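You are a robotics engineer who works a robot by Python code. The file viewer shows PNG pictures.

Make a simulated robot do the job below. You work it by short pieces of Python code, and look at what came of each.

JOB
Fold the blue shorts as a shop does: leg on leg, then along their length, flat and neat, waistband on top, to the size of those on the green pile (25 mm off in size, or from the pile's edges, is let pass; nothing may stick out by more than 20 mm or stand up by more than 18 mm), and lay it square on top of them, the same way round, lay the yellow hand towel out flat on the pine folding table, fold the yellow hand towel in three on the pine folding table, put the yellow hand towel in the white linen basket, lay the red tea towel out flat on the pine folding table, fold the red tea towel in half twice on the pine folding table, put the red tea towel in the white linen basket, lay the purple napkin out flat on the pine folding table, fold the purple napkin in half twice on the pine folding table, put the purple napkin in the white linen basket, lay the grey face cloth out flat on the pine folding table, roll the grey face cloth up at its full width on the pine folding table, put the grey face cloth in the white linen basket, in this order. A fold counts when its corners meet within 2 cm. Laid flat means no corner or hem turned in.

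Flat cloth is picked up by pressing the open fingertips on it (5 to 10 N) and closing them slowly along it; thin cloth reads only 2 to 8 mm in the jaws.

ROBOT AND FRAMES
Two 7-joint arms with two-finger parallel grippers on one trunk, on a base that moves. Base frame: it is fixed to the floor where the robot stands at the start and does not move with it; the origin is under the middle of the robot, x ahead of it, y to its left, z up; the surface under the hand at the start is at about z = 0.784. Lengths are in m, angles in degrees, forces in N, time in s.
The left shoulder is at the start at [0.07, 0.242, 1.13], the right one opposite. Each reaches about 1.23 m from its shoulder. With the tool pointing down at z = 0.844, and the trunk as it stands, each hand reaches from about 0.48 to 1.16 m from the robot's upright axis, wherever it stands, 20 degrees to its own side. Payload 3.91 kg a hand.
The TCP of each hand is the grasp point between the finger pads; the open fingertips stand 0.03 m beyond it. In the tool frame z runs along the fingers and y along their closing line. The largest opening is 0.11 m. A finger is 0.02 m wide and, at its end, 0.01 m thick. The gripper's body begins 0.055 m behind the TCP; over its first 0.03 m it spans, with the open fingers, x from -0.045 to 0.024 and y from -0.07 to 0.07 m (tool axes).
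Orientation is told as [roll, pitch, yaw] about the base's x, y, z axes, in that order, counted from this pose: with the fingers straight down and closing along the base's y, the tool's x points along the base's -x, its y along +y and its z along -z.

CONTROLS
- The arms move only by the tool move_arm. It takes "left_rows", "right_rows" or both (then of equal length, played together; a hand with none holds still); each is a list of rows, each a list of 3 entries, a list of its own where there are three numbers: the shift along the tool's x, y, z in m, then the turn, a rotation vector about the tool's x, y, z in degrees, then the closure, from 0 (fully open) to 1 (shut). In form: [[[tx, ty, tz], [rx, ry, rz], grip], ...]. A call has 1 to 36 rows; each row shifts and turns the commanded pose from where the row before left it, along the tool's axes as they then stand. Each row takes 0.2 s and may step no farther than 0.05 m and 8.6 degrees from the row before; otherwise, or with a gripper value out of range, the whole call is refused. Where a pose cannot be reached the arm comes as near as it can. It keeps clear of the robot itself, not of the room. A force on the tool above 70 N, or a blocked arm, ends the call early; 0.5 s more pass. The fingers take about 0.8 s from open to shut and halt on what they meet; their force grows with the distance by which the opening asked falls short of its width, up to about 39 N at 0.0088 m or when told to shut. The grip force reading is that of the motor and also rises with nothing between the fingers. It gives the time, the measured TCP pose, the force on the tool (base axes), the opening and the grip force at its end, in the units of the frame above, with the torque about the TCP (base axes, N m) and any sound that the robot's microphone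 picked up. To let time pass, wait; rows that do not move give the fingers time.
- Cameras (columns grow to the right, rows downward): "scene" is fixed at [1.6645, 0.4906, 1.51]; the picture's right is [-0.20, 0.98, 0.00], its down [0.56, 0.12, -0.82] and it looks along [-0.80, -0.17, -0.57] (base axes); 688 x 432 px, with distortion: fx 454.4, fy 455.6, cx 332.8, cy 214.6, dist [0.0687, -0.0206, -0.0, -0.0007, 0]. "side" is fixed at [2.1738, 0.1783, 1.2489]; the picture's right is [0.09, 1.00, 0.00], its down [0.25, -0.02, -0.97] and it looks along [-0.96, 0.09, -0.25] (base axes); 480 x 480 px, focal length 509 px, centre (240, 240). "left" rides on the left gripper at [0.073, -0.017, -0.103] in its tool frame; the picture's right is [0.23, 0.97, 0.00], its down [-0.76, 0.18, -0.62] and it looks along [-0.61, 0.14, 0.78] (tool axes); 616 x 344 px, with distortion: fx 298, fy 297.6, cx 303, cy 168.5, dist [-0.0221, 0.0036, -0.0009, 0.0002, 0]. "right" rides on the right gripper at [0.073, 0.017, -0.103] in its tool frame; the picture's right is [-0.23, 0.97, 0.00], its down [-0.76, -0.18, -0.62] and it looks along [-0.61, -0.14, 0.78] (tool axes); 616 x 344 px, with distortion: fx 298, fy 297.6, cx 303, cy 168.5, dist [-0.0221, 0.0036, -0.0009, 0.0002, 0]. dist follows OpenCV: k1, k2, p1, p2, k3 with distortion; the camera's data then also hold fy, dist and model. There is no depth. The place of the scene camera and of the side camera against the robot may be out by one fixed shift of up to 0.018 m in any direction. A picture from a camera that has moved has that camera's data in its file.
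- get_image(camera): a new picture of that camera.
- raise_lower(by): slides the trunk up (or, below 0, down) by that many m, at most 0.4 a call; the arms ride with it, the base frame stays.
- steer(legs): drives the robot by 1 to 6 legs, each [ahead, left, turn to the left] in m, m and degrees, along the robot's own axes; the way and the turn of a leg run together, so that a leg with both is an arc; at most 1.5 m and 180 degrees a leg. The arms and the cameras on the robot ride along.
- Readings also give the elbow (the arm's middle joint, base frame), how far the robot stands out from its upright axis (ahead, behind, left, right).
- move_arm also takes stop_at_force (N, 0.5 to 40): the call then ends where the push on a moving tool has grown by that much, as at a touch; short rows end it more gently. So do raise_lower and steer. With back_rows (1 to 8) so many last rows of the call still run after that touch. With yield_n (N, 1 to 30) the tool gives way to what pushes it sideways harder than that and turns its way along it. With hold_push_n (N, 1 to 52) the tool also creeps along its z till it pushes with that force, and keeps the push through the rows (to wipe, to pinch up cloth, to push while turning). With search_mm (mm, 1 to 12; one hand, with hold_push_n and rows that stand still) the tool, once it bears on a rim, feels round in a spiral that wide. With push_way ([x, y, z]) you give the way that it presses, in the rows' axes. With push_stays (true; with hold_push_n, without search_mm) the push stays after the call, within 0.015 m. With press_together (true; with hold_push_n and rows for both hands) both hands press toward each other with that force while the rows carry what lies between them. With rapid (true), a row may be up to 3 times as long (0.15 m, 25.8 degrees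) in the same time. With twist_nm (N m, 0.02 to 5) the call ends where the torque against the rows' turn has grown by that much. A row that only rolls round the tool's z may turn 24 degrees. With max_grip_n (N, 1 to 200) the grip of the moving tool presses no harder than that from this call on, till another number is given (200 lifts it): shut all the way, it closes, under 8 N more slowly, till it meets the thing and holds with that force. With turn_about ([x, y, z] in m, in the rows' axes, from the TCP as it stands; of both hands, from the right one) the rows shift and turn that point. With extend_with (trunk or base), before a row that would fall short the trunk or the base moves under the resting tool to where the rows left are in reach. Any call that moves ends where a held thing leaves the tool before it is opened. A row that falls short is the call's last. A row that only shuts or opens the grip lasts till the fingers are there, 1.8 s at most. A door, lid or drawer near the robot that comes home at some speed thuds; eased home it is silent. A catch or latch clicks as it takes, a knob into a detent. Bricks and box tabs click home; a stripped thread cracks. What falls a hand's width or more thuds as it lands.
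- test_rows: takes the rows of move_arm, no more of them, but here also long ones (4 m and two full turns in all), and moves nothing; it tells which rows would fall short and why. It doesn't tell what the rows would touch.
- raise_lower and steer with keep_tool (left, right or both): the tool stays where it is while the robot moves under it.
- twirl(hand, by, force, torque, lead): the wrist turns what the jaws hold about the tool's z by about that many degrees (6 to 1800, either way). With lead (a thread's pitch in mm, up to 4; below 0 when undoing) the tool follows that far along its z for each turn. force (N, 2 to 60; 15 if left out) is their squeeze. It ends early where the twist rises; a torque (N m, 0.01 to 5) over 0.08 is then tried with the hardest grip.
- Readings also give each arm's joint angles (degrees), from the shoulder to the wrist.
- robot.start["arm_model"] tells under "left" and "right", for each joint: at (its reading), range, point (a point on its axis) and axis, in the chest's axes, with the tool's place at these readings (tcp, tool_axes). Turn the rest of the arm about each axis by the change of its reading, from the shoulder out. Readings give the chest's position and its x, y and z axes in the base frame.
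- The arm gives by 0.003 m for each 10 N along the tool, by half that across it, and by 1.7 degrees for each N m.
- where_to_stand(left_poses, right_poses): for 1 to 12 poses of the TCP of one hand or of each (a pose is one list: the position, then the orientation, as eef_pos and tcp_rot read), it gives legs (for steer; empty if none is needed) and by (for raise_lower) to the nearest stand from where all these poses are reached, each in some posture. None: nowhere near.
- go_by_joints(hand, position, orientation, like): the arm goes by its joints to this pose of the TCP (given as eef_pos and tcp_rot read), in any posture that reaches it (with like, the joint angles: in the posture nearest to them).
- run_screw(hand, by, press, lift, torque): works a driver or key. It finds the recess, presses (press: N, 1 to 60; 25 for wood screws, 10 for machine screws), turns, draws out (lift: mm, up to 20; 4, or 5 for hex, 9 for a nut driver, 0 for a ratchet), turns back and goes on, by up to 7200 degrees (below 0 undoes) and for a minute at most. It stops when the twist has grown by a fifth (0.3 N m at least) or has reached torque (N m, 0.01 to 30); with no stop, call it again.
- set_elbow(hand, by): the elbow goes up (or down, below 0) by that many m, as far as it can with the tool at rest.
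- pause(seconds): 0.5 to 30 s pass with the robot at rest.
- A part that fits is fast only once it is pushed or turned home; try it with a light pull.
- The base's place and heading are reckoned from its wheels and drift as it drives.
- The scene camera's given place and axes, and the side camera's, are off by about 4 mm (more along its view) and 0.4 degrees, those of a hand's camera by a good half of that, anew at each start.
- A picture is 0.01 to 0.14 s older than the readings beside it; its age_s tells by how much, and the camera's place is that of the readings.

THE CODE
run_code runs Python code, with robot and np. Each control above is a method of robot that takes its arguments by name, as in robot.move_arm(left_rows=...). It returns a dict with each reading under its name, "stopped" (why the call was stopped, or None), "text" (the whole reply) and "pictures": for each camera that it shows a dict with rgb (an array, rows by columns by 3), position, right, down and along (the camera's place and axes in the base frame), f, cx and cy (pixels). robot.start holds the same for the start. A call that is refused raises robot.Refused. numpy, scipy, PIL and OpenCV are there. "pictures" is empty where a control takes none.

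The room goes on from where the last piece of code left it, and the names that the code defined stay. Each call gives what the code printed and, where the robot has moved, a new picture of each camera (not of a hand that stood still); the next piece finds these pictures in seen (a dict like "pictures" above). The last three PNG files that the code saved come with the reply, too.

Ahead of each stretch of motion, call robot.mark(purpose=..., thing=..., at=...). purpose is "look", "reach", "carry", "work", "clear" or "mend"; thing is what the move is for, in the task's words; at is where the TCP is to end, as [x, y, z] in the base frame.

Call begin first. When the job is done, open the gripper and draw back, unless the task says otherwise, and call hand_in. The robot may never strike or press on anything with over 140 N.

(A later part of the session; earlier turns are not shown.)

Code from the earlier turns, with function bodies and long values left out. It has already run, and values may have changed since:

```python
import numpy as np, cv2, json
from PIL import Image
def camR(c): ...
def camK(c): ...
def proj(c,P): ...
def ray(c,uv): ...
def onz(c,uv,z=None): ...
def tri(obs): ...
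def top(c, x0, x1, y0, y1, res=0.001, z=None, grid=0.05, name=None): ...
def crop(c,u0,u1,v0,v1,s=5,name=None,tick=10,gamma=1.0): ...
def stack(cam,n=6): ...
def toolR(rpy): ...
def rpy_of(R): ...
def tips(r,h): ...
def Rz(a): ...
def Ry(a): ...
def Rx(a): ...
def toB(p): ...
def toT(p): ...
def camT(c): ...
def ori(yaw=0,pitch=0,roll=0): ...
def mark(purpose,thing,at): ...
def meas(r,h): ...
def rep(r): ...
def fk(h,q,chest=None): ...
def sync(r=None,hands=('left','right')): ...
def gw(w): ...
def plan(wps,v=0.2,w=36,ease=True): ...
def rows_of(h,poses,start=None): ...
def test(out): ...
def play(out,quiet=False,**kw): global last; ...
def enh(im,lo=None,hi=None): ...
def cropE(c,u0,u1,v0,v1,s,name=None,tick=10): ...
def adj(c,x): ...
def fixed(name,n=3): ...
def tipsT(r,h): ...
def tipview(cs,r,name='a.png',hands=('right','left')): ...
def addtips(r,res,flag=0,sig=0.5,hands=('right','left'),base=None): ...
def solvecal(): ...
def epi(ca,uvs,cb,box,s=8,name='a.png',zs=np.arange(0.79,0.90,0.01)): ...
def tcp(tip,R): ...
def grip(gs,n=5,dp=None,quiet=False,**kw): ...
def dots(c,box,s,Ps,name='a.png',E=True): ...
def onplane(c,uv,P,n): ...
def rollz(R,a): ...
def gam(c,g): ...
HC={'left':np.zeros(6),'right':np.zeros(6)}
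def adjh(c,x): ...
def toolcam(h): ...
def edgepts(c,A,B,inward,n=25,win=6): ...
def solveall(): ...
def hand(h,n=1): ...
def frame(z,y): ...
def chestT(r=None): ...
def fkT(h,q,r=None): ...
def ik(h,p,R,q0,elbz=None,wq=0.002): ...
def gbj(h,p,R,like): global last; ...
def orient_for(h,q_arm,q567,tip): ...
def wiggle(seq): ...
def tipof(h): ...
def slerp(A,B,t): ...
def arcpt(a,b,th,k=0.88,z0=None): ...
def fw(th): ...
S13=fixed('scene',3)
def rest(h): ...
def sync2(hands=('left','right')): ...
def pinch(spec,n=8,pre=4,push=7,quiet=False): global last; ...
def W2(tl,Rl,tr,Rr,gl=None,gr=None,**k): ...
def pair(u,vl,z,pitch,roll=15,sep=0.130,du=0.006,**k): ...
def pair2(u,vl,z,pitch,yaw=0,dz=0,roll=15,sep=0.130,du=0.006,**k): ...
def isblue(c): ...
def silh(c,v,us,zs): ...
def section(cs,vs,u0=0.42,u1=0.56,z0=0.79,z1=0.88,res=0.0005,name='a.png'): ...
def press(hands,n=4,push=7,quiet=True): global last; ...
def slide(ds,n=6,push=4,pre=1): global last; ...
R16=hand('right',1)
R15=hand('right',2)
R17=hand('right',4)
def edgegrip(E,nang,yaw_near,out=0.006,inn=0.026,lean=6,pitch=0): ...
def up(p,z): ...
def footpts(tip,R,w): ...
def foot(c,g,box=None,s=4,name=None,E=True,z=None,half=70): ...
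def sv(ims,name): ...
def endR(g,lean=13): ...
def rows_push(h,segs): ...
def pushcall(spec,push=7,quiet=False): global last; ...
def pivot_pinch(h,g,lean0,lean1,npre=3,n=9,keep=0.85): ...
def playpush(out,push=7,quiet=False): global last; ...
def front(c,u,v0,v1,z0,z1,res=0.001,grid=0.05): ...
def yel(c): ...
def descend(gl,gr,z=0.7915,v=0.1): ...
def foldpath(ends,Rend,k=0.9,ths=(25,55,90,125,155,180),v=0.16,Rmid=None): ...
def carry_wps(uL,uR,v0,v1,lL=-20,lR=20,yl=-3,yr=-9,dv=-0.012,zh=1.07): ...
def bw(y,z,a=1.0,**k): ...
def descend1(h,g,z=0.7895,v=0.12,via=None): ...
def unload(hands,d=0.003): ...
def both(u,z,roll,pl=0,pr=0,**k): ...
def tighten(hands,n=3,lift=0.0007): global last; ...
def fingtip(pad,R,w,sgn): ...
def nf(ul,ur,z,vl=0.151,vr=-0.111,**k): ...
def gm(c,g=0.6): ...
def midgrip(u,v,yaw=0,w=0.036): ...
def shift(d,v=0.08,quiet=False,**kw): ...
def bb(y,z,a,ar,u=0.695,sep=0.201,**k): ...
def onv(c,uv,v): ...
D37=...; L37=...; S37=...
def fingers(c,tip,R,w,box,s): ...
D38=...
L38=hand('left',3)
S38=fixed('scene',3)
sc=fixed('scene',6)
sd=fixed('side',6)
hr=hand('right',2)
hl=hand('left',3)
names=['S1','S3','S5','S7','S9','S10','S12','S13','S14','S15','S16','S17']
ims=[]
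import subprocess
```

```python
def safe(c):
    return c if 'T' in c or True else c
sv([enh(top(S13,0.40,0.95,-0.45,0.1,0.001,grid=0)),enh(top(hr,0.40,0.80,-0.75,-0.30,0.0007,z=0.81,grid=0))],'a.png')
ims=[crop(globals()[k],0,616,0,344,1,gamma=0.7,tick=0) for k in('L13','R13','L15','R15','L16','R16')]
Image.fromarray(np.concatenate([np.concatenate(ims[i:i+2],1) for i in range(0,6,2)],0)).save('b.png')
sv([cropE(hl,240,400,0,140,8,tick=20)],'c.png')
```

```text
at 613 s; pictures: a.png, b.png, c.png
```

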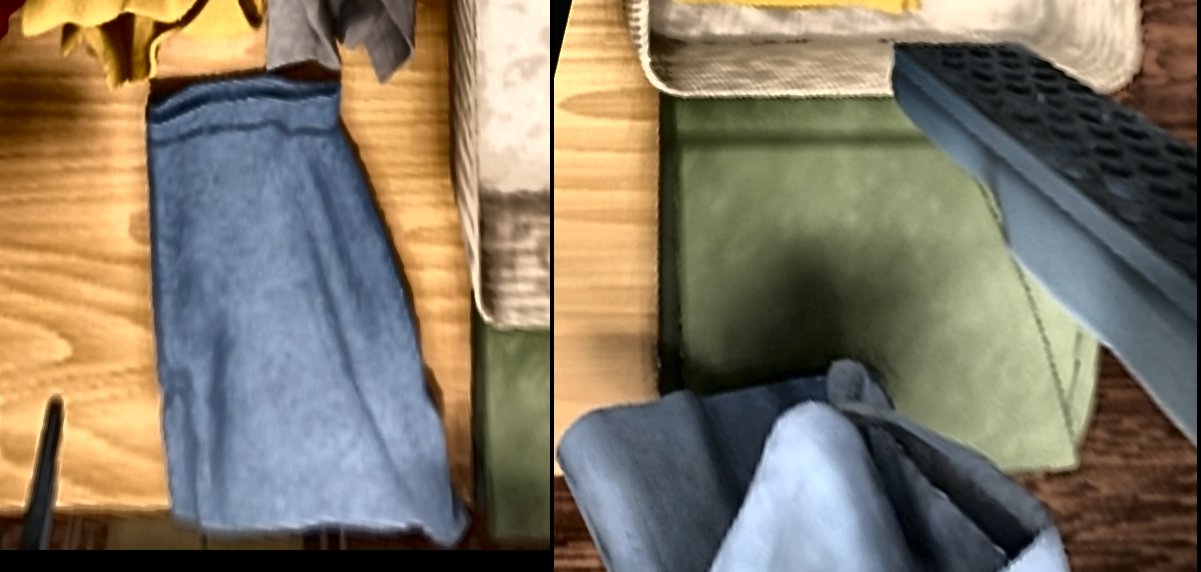

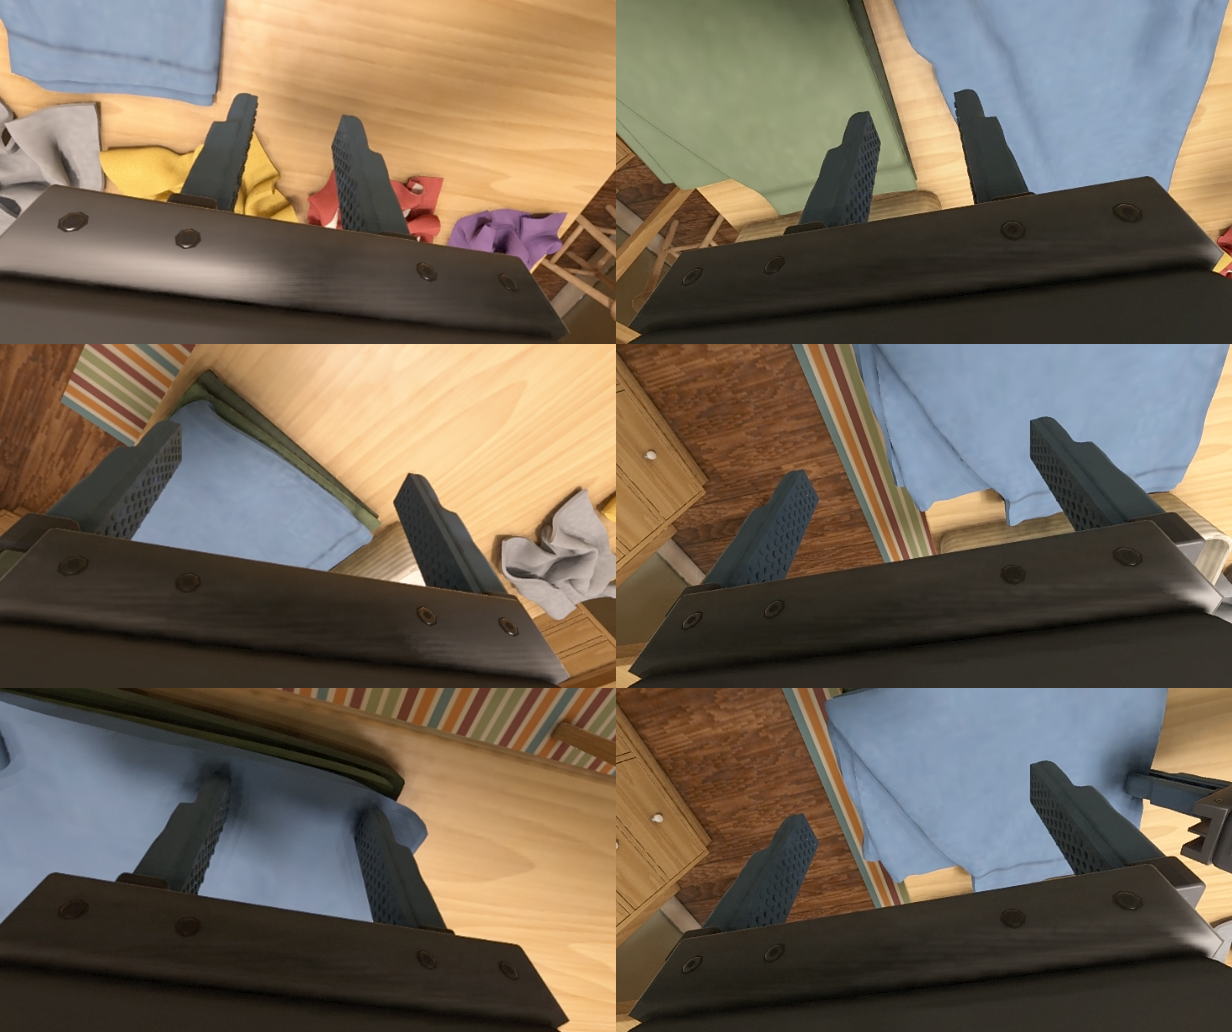

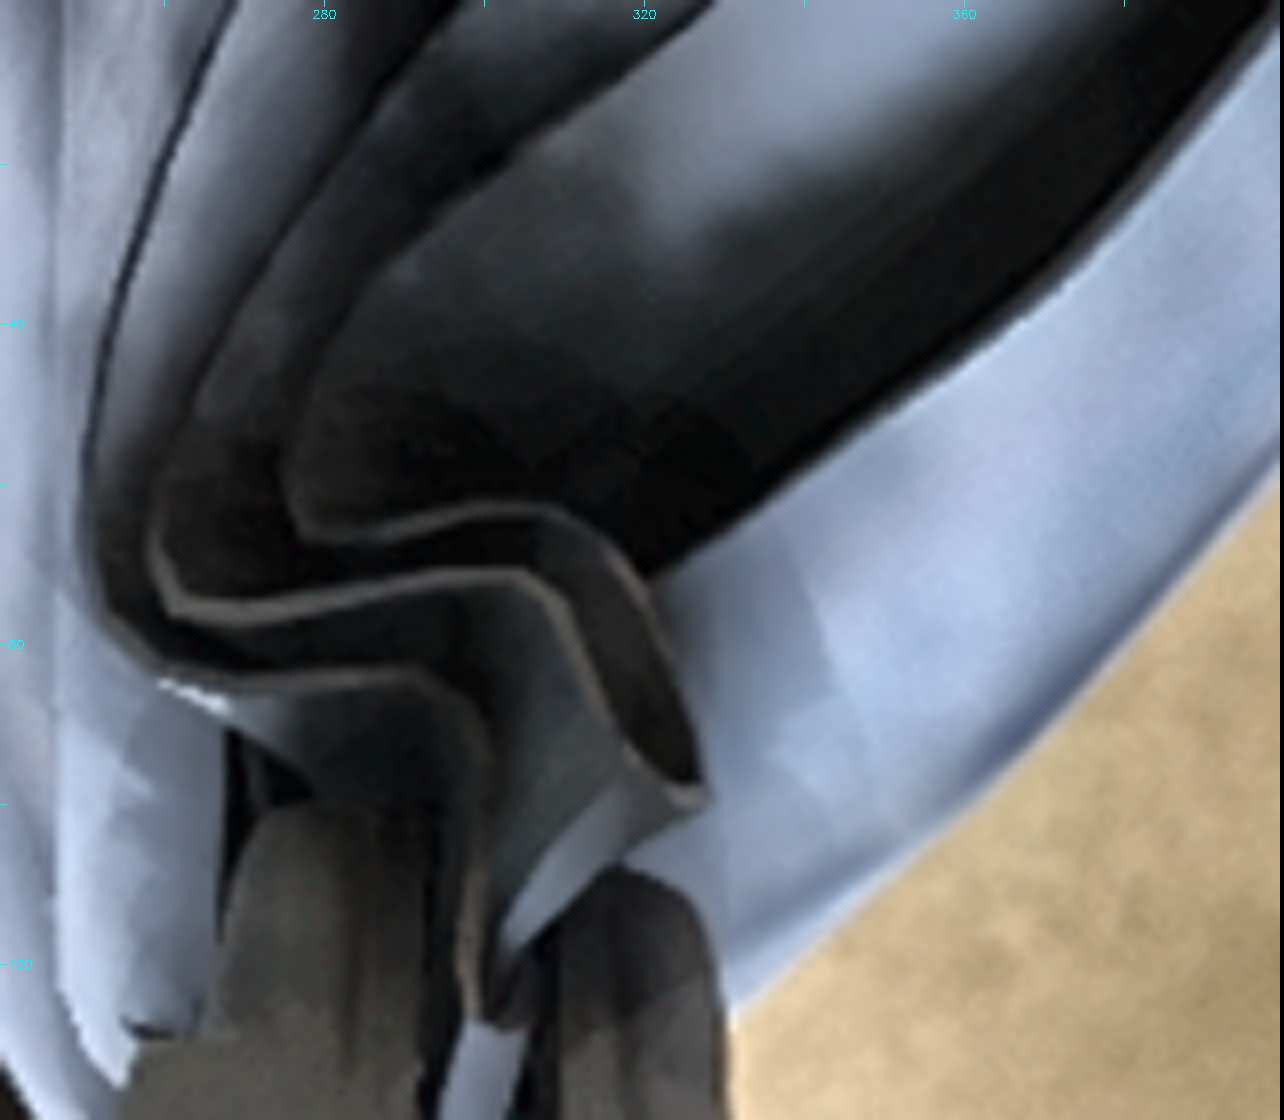

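```python
PL=np.array([0.70,-0.13,1.36])
for Rend in (ori(65,0,0),ori(65,0,12),ori(65,-15,10)):
    o=plan([{'left':([0.62,-0.30,1.32],ori(-90,-55,0),1.0)},{'left':([0.66,-0.22,1.35],ori(-50,-20,0),1.0)},{'left':([0.69,-0.16,1.36],ori(5,-5,0),1.0)},{'left':(PL,Rend,1.0)}],v=0.15,w=38)
    print(len(o['left']),test(o))
```

```text
27 every row is in reach
28 every row is in reach
28 every row is in reach
at 613 s; pictures: scene, side
```

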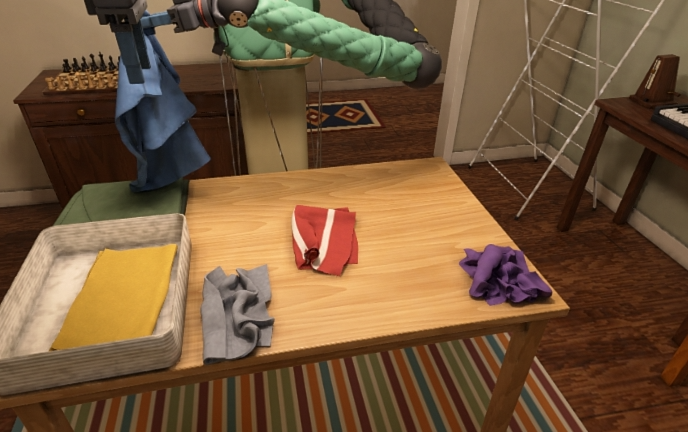

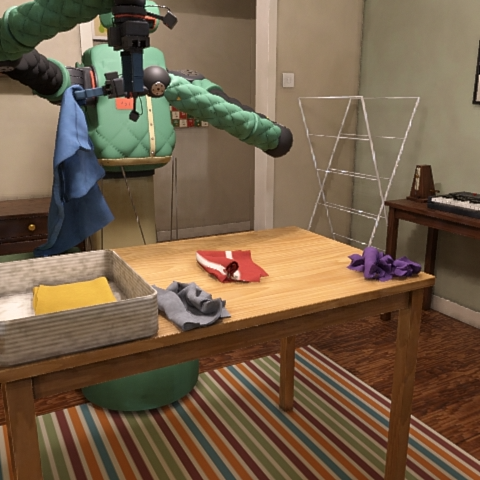

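```python
o=plan([{'left':([0.62,-0.30,1.33],ori(-90,-55,0),1.0)},{'left':([0.655,-0.22,1.36],ori(-50,-20,0),1.0)},{'left':([0.68,-0.16,1.37],ori(5,-5,0),1.0)},{'left':([0.69,-0.13,1.37],ori(65,0,0),1.0)}],v=0.15,w=38)
mark('mend','blue shorts',[0.69,-0.13,1.37])
r=play(o)
sc=fixed('scene',4); sd=fixed('side',4); hl=hand('left',2); hr=hand('right',2)
sv([cropE(sc,170,370,0,240,4),cropE(sd,90,230,30,280,4)],'a.png')
sv([crop(hl,0,616,0,344,1,gamma=0.7,tick=0),crop(hr,0,616,0,344,1,gamma=0.7,tick=0)],'b.png')
```

```text
t 618.7 stopped: None
L [ 0.6915 -0.1288  1.3682] ypr [65.2 -0.4  0. ] F [ 0.  -0.5 -2.5] w 0.0055 g 27.7 q [118, 22, -99, 96, 116, -90, 137] elb [0.51 0.33 1.54]
R [ 0.9686 -0.3311  1.2991] ypr [-89.6   0.1   0. ] F [ 0.8  0.7 -0.9] w 0.0601 g 0.1 q [99, 30, -85, 61, -88, 102, -59] elb [ 0.54 -0.55  1.38]
chest [-0.02  -0.078  1.308]
  > left joints allow a turn about the tool's z of: [310.0, -60.0]
  > stops so far: 2
  ! off left [ 0.0015  0.0012 -0.0018] 0.4
at 624 s; pictures: scene, left, side, a.png, b.png
```

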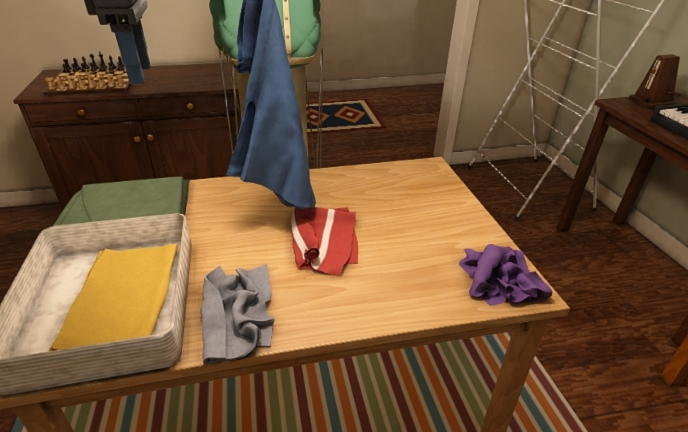

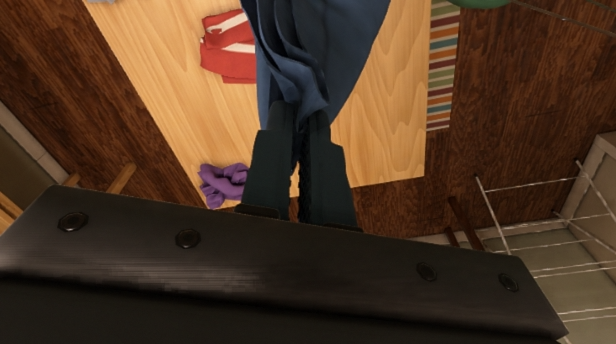

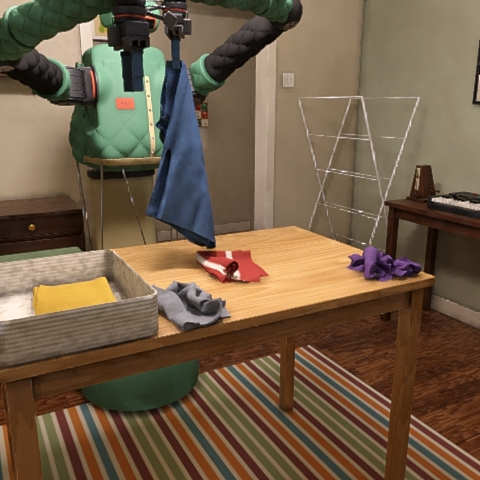

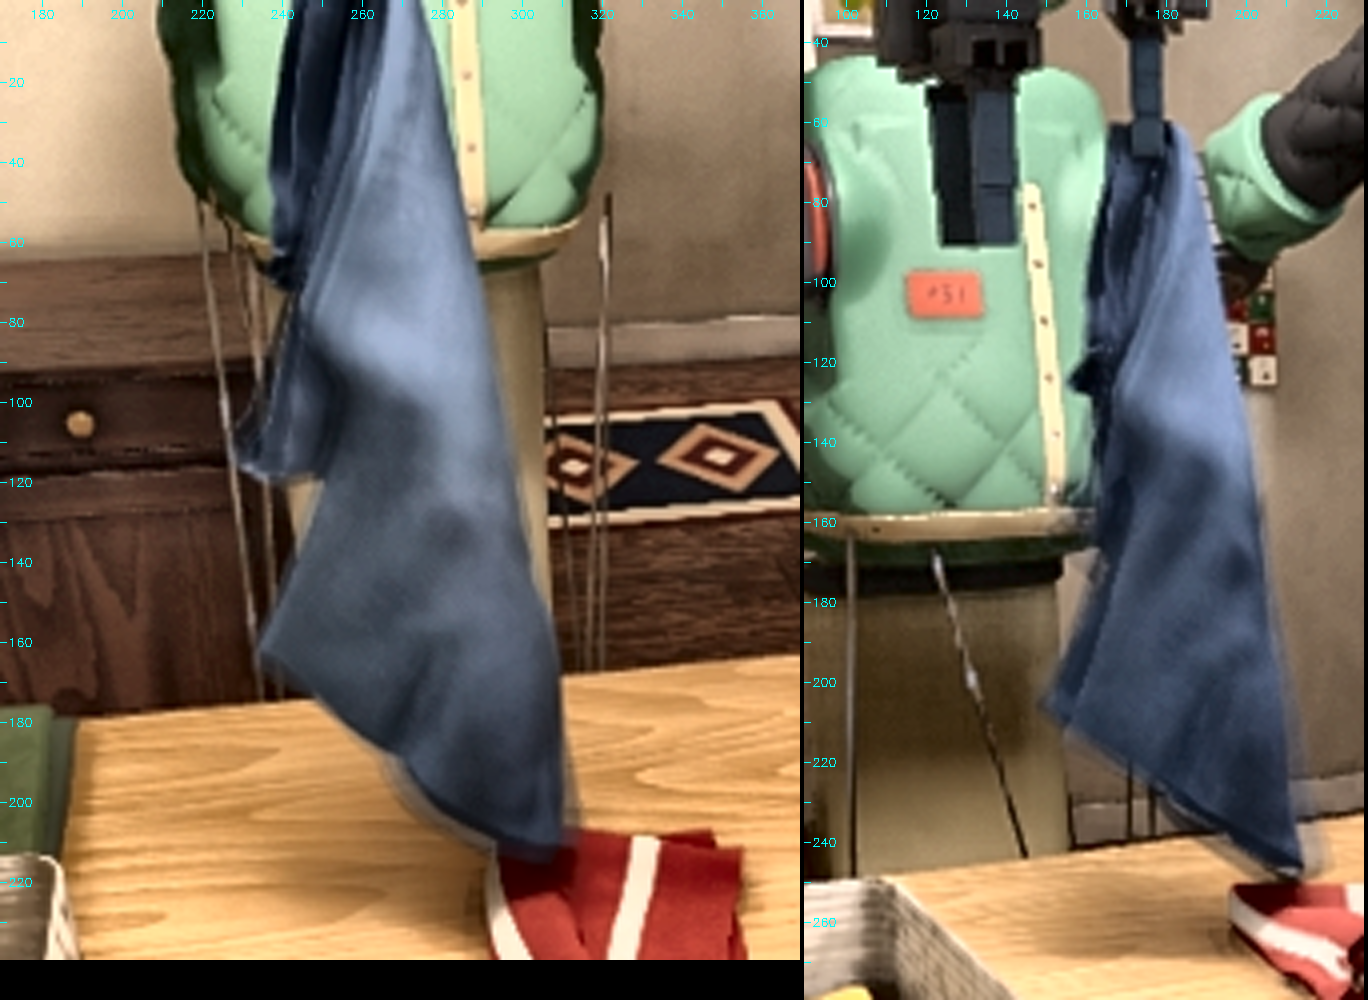

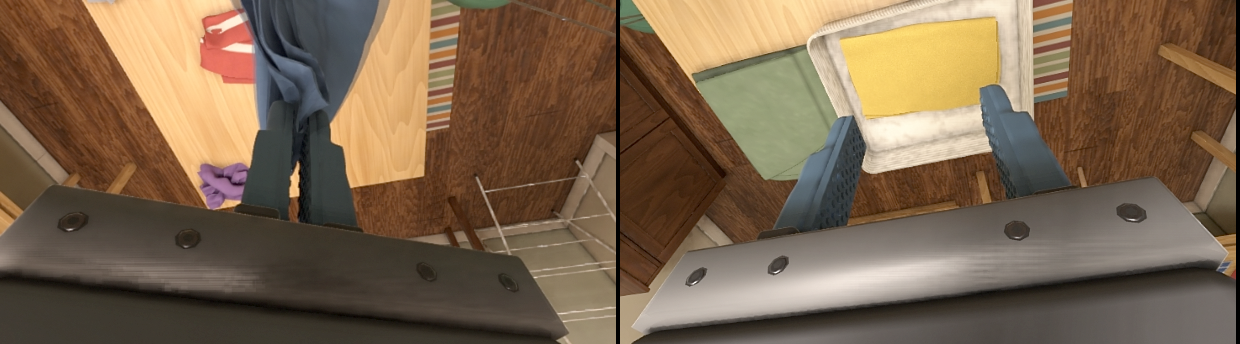

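```python
robot.pause(seconds=4)
sc=fixed('scene',4); sd=fixed('side',4)
sv([cropE(sc,205,300,0,135,7),cropE(sd,140,215,45,180,7)],'a.png')
Rg=ori(-110,80,0); print(Rg.round(2))
for tipq in ([0.62,-0.40,1.20],):
    o=plan([{'right':(tcp([0.85,-0.42,1.28],ori(-100,30,0)),ori(-100,30,0),gw(0.08))},{'right':(tcp(tipq,Rg),Rg,gw(0.10))}],v=0.2)
    print(len(o['right']),test(o))
```

```text
[[ 0.06  0.94  0.34]
 [ 0.16 -0.34  0.93]
 [ 0.98  0.   -0.17]]
13 every row is in reach
at 633 s; pictures: scene, side, a.png
```

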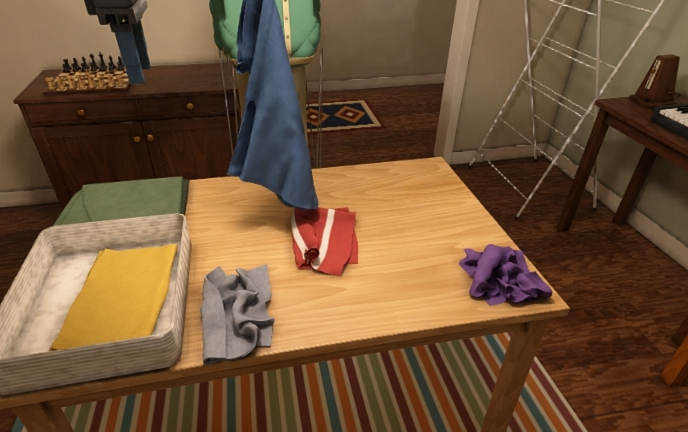

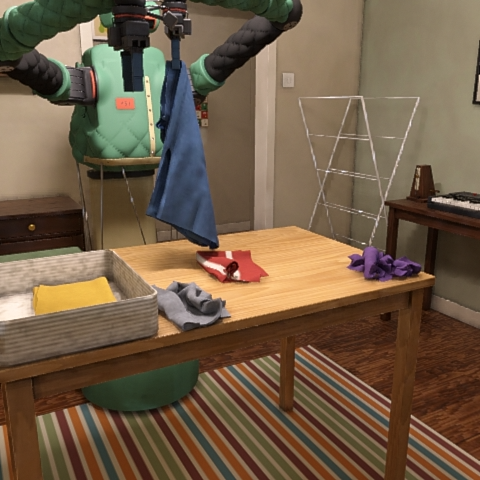

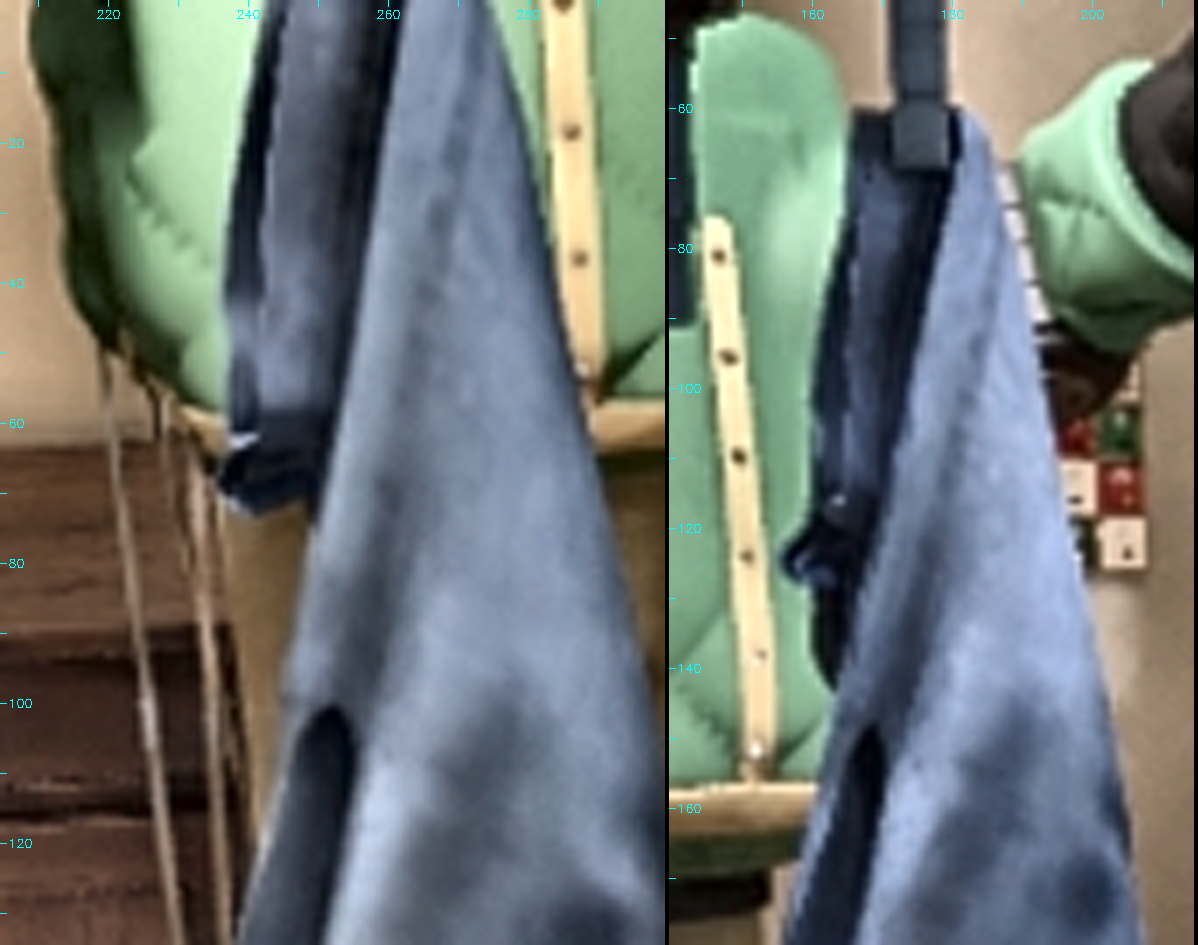

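```python
for nm,obs in dict(c=[(sc,(236.5,68)),(sd,(156,124))],c2=[(sc,(240,73)),(sd,(159,128))],c3=[(sc,(243,58)),(sd,(164,117))],crotch=[(sc,(252,100)),(sd,(168,149))]).items():
    P,e=tri([(c,np.array(uv,float)) for c,uv in obs]); print(nm,P.round(3),e,'dist',np.linalg.norm(P-tipof('left')).round(3))
Rg=ori(-112,70,0); tipq=np.array([0.615,-0.34,1.235])
o=plan([{'right':(tcp([0.82,-0.42,1.28],ori(-100,30,0)),ori(-100,30,0),gw(0.08))},{'right':(tcp(tipq,Rg),Rg,gw(0.10))}],v=0.2)
print(test(o))
mark('mend','blue shorts',tcp(tipq,Rg))
r=play(o)
hr=hand('right',3); sc=fixed('scene',3); sd=fixed('side',3)
sv([crop(hr,130,500,0,230,4,gamma=0.6,tick=20)],'b.png')
```

```text
c [ 0.691 -0.19   1.19 ] [[-0.2, -0.2], [0.1, 0.2]] dist 0.162
c2 [ 0.695 -0.184  1.18 ] [[-0.1, -0.0], [0.0, 0.0]] dist 0.169
c3 [ 0.702 -0.172  1.211] [[0.7, 0.9], [-0.6, -0.7]] dist 0.136
crotch [ 0.708 -0.164  1.123] [[-0.1, -0.1], [0.0, 0.1]] dist 0.221
every row is in reach
t 636.5 stopped: None
L [ 0.6913 -0.1291  1.3683] ypr [65.1 -0.6  0. ] F [-0.5 -0.7 -2.5] w 0.0054 g 27.2 q [118, 22, -99, 96, 116, -89, 137] elb [0.51 0.34 1.55]
R [ 0.6021 -0.3667  1.2458] ypr [-112.1   70.2   -0.2] F [ 0.6 -0.1  0.3] w 0.1005 g 0.0 q [66, 82, -64, 127, -48, 33, -47] elb [ 0.16 -0.85  1.28]
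chest [-0.024 -0.082  1.313]
  > right joints allow a turn about the tool's z of: [220.0, -130.0]
  > stops so far: 2
at 637 s; pictures: scene, right, side, b.png
```

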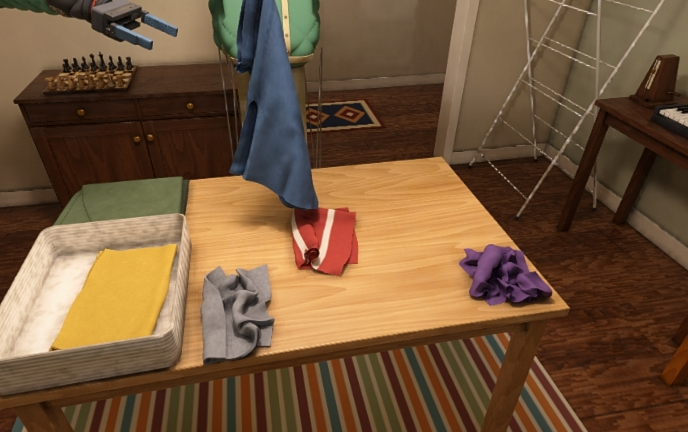

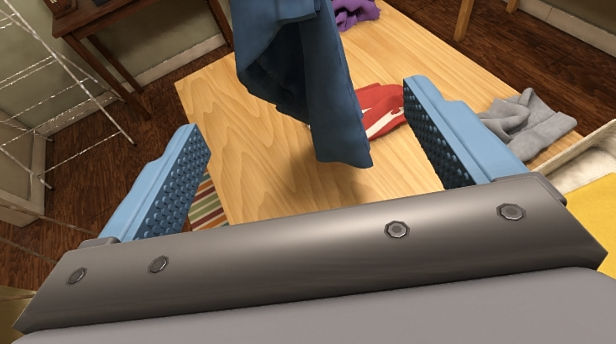

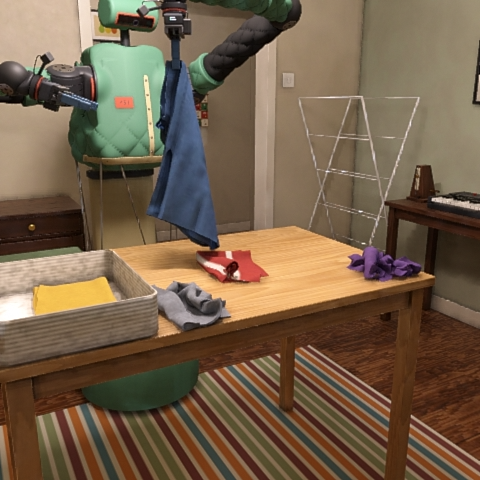

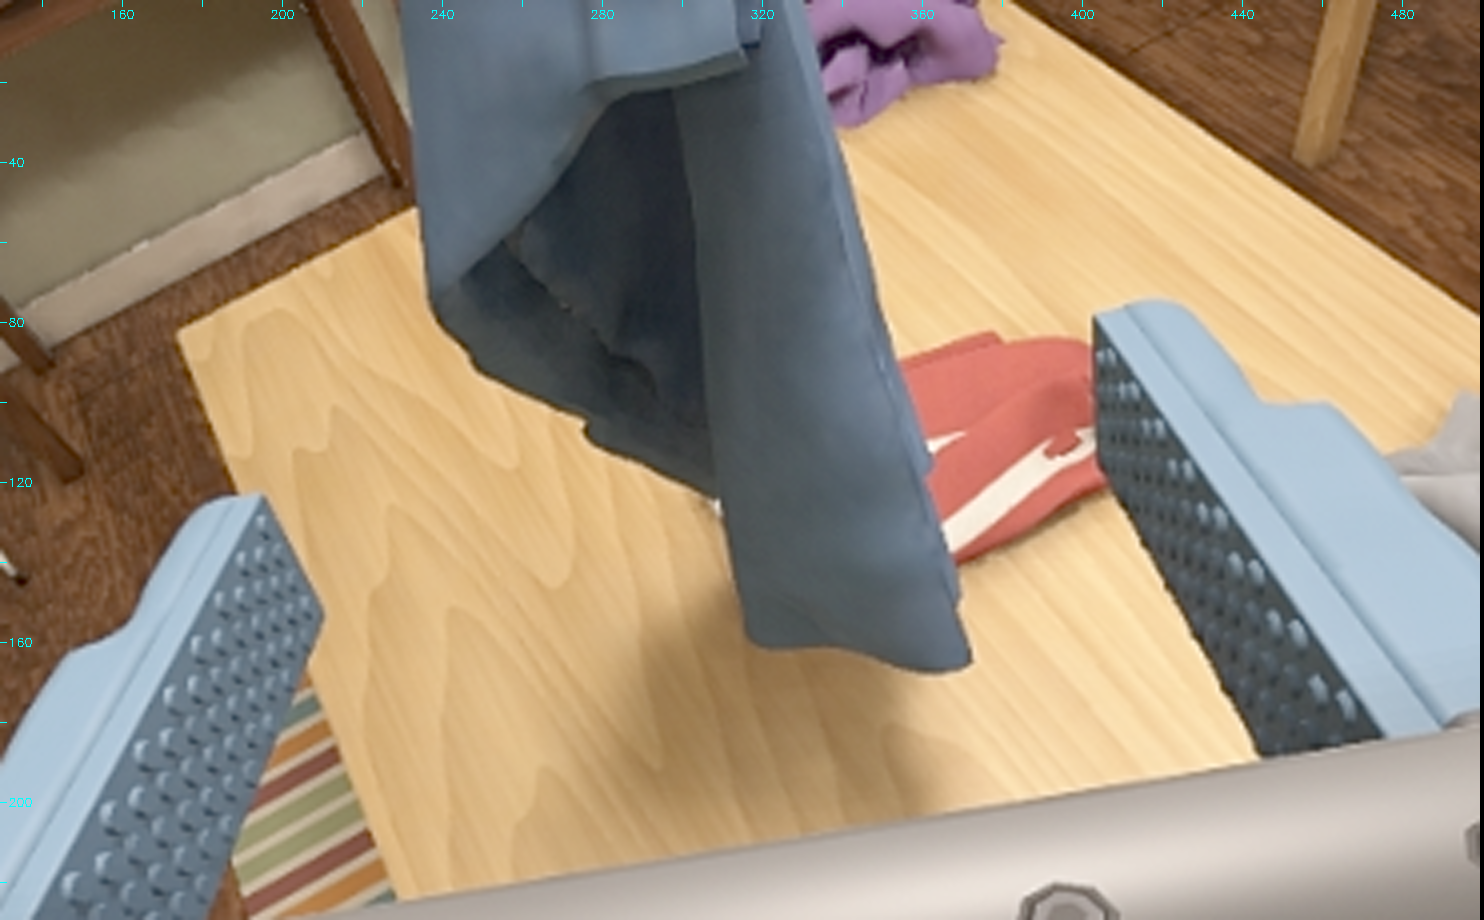

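```python
sv([cropE(sc,215,275,20,100,10),cropE(sd,140,190,80,160,10),cropE(hr,255,345,0,60,8)],'a.png')
for nm,obs in dict(c=[(sc,(240,73)),(sd,(159,128)),(hr,(316,16))],c1=[(sc,(236.5,68)),(sd,(156,124)),(hr,(316,16))],c2=[(sc,(243,58)),(sd,(164,117)),(hr,(320,10))]).items():
    P,e=tri([(c,np.array(uv,float)) for c,uv in obs]); print(nm,P.round(3),e)
for uv in ((316,16),(315,11),(320,10),(277,19),(282,24),(237,74),(373,165)):
    print(uv,[onz(hr,np.array([uv],float),z).round(3).tolist() for z in (1.21,1.19,1.17)])
```

```text
c [ 0.696 -0.184  1.18 ] [[-0.2, 0.1], [0.0, 0.1], [-0.2, -0.2]]
c1 [ 0.692 -0.192  1.189] [[-0.7, 0.5], [-0.2, 0.7], [-1.8, -3.7]]
c2 [ 0.699 -0.177  1.202] [[-1.3, 4.9], [-2.6, 2.7], [-8.8, -21.4]]
(316, 16) [[0.677, -0.23, 1.21], [0.69, -0.2, 1.19], [0.702, -0.17, 1.17]]
(315, 11) [[0.68, -0.224, 1.21], [0.693, -0.192, 1.19], [0.705, -0.161, 1.17]]
(320, 10) [[0.684, -0.225, 1.21], [0.697, -0.194, 1.19], [0.71, -0.163, 1.17]]
(277, 19) [[0.651, -0.209, 1.21], [0.66, -0.176, 1.19], [0.668, -0.143, 1.17]]
(282, 24) [[0.652, -0.219, 1.21], [0.66, -0.187, 1.19], [0.669, -0.155, 1.17]]
(237, 74) [[0.599, -0.25, 1.21], [0.6, -0.222, 1.19], [0.601, -0.195, 1.17]]
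(373, 165) [[0.637, -0.371, 1.21], [0.643, -0.361, 1.19], [0.65, -0.351, 1.17]]
at 637 s; pictures: a.png
```

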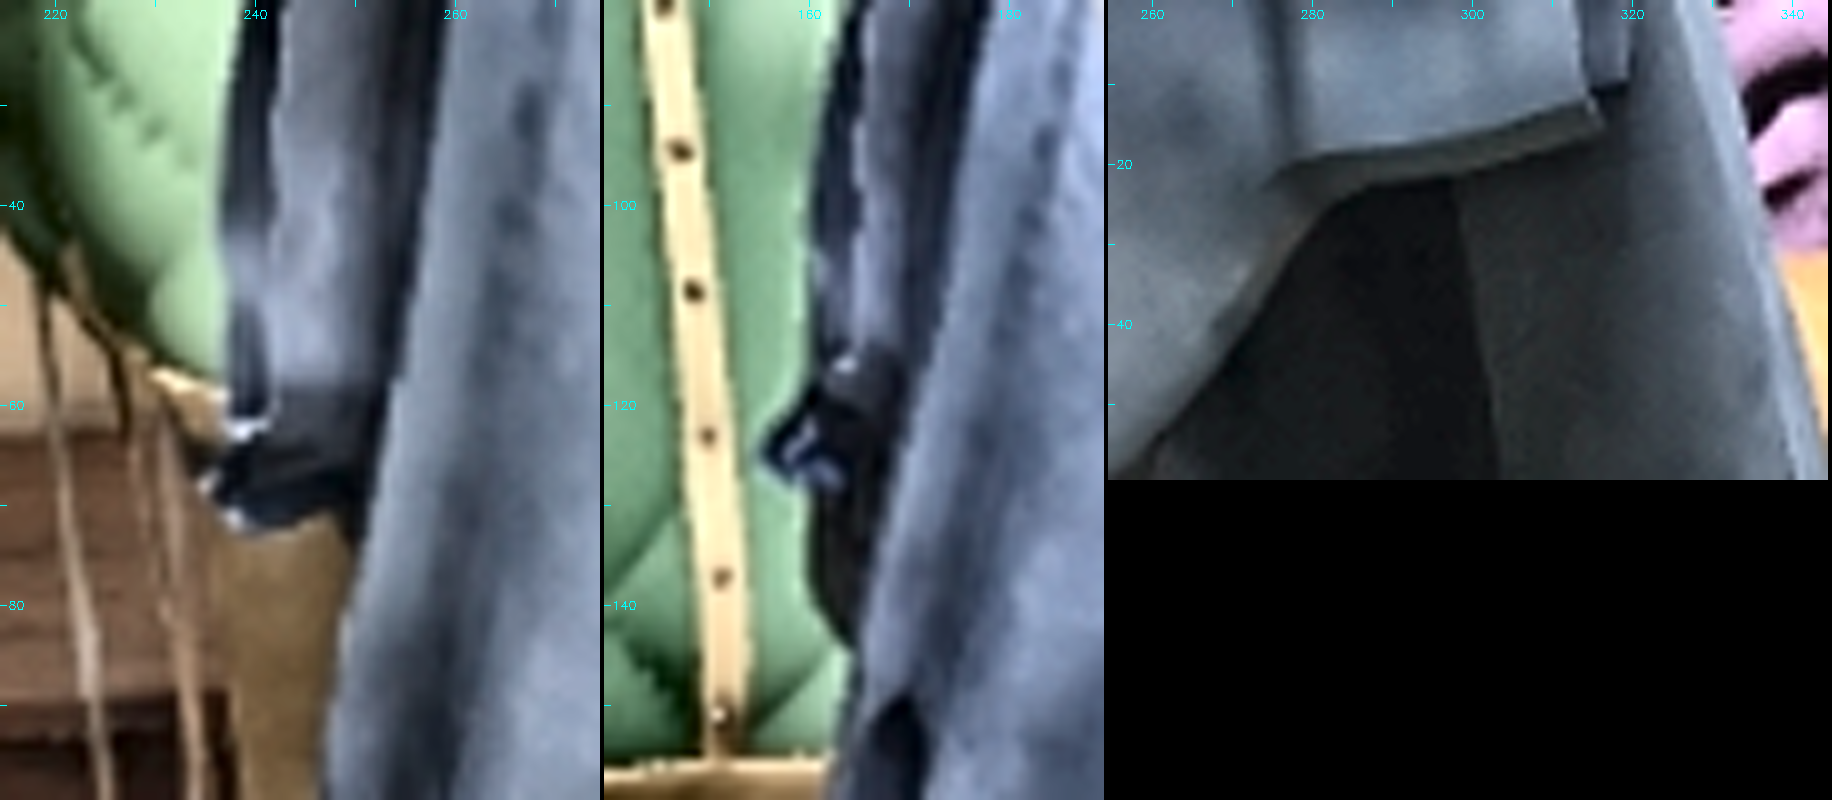

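```python
sv([cropE(sc,210,340,130,230,6),cropE(sd,135,235,180,270,6)],'a.png')
for nm,obs in dict(h1=[(sc,(229.5,175)),(sd,(147,214)),(hr,(373,165))],h2=[(sc,(317,208)),(sd,(217,247))]).items():
    P,e=tri([(c,np.array(uv,float)) for c,uv in obs]); print(nm,P.round(3),e,np.linalg.norm(P-tipof('left')).round(3))
for y,p in ((65,60),(80,60),(90,60),(80,80),(50,60)):
    o=plan([{'left':([0.69,-0.08,1.37],ori(y,p,0),1.0)}],v=0.15,w=38); print(y,p,test(o)[:300])
sv([enh(top(hr0,0.40,0.80,-0.75,-0.30,0.0007,z=0.81)) for hr0 in (adjh(R15,HC['right']) if False else R15,R16,R17)],'b.png')
```

```text
h1 [ 0.723 -0.237  0.946] [[-0.1, -0.8], [0.0, 0.7], [0.2, -0.3]] 0.41
h2 [ 0.728 -0.025  0.826] [[-0.4, -0.3], [0.4, 0.3]] 0.526
65 60 every row is in reach
80 60 every row is in reach
90 60 every row is in reach
80 80 every row is in reach
50 60 every row is in reach
at 637 s; pictures: scene, side, a.png, b.png
```

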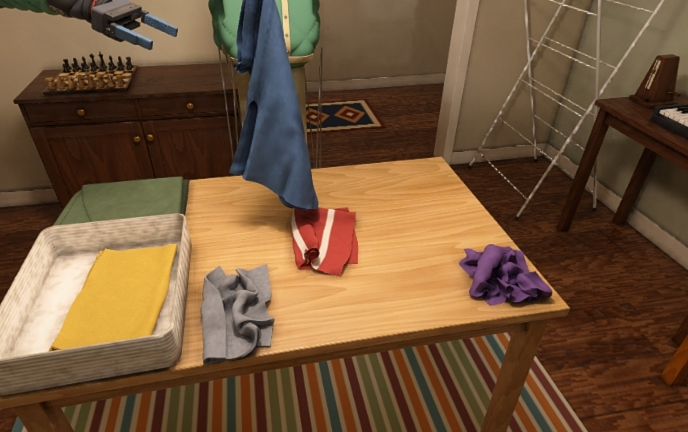

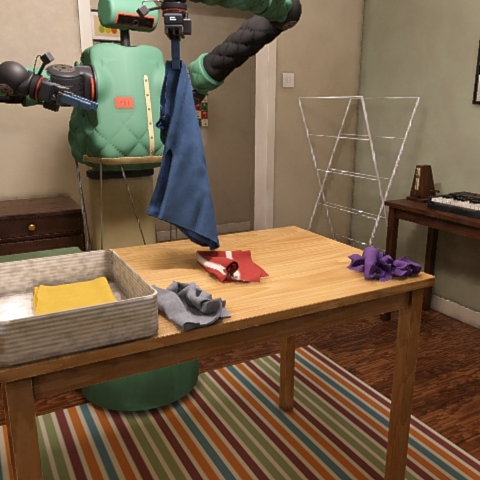

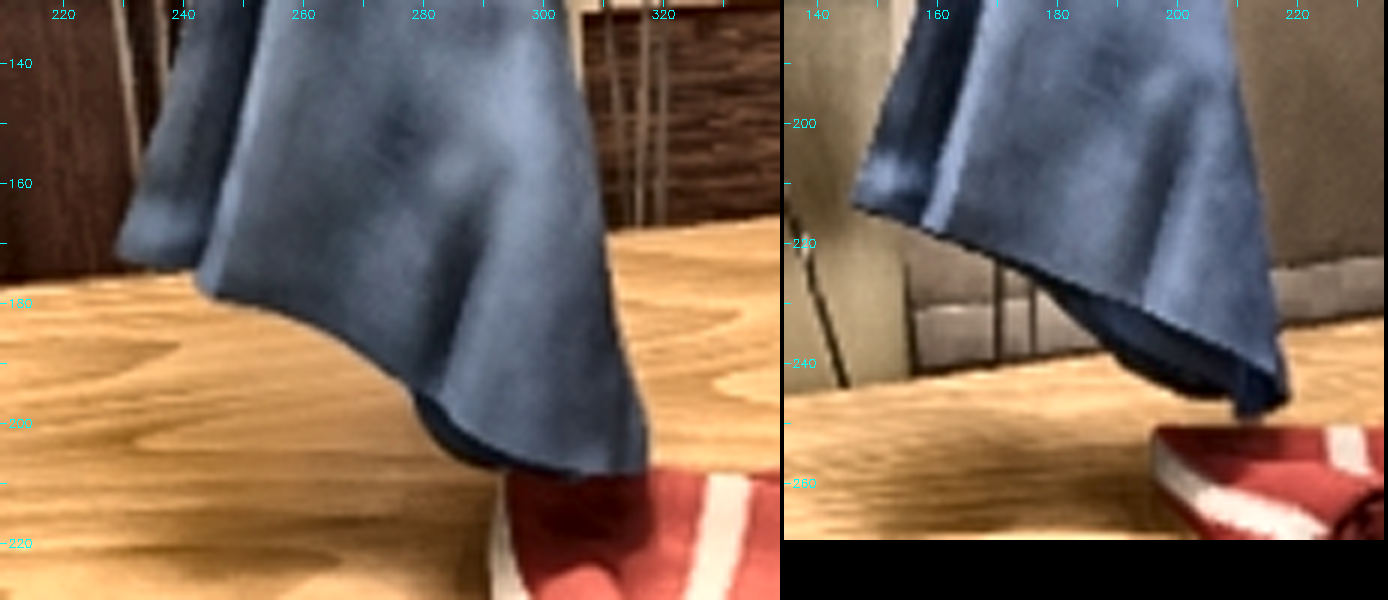

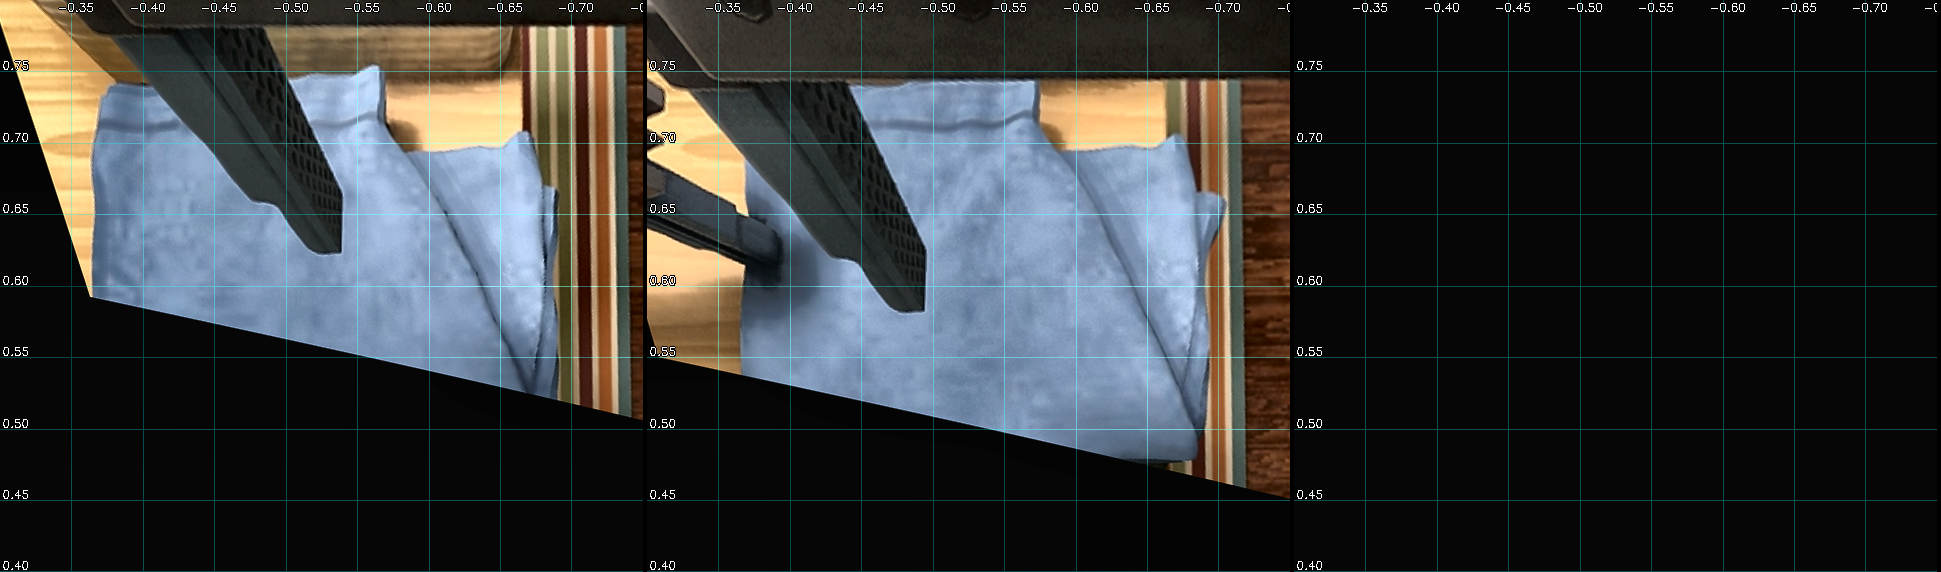

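```python
o=plan([{'left':([0.69,-0.075,1.39],ori(65,65,0),1.0)}],v=0.15,w=30)
mark('mend','blue shorts',[0.69,-0.075,1.39])
r=play(o); robot.pause(seconds=3)
hr=hand('right',2); sc=fixed('scene',2); sd=fixed('side',2); hl=hand('left',2)
sv([cropE(sc,170,370,0,240,4),cropE(sd,110,250,20,280,4)],'a.png')
sv([crop(hl,0,616,0,344,1,gamma=0.7,tick=0),crop(hr,0,616,0,344,1,gamma=0.7,tick=0)],'b.png')
```

```text
t 639.4 stopped: None
L [ 0.6931 -0.0742  1.3879] ypr [65.4 64.8  0. ] F [-0.4  0.4 -2.8] w 0.0054 g 26.8 q [91, 39, -75, 98, 147, -68, 121] elb [0.49 0.48 1.33]
R [ 0.6024 -0.3665  1.2456] ypr [-112.2   70.2   -0.2] F [-0.6 -0.3  0.4] w 0.1005 g 0.0 q [68, 82, -67, 127, -47, 33, -48] elb [ 0.16 -0.85  1.28]
chest [-0.023 -0.079  1.312]
  > left joints allow a turn about the tool's z of: [320.0, -60.0]
  > stops so far: 2
  ! off left [ 0.0031  0.0008 -0.0021] 0.4
at 646 s; pictures: scene, left, side, a.png, b.png
```

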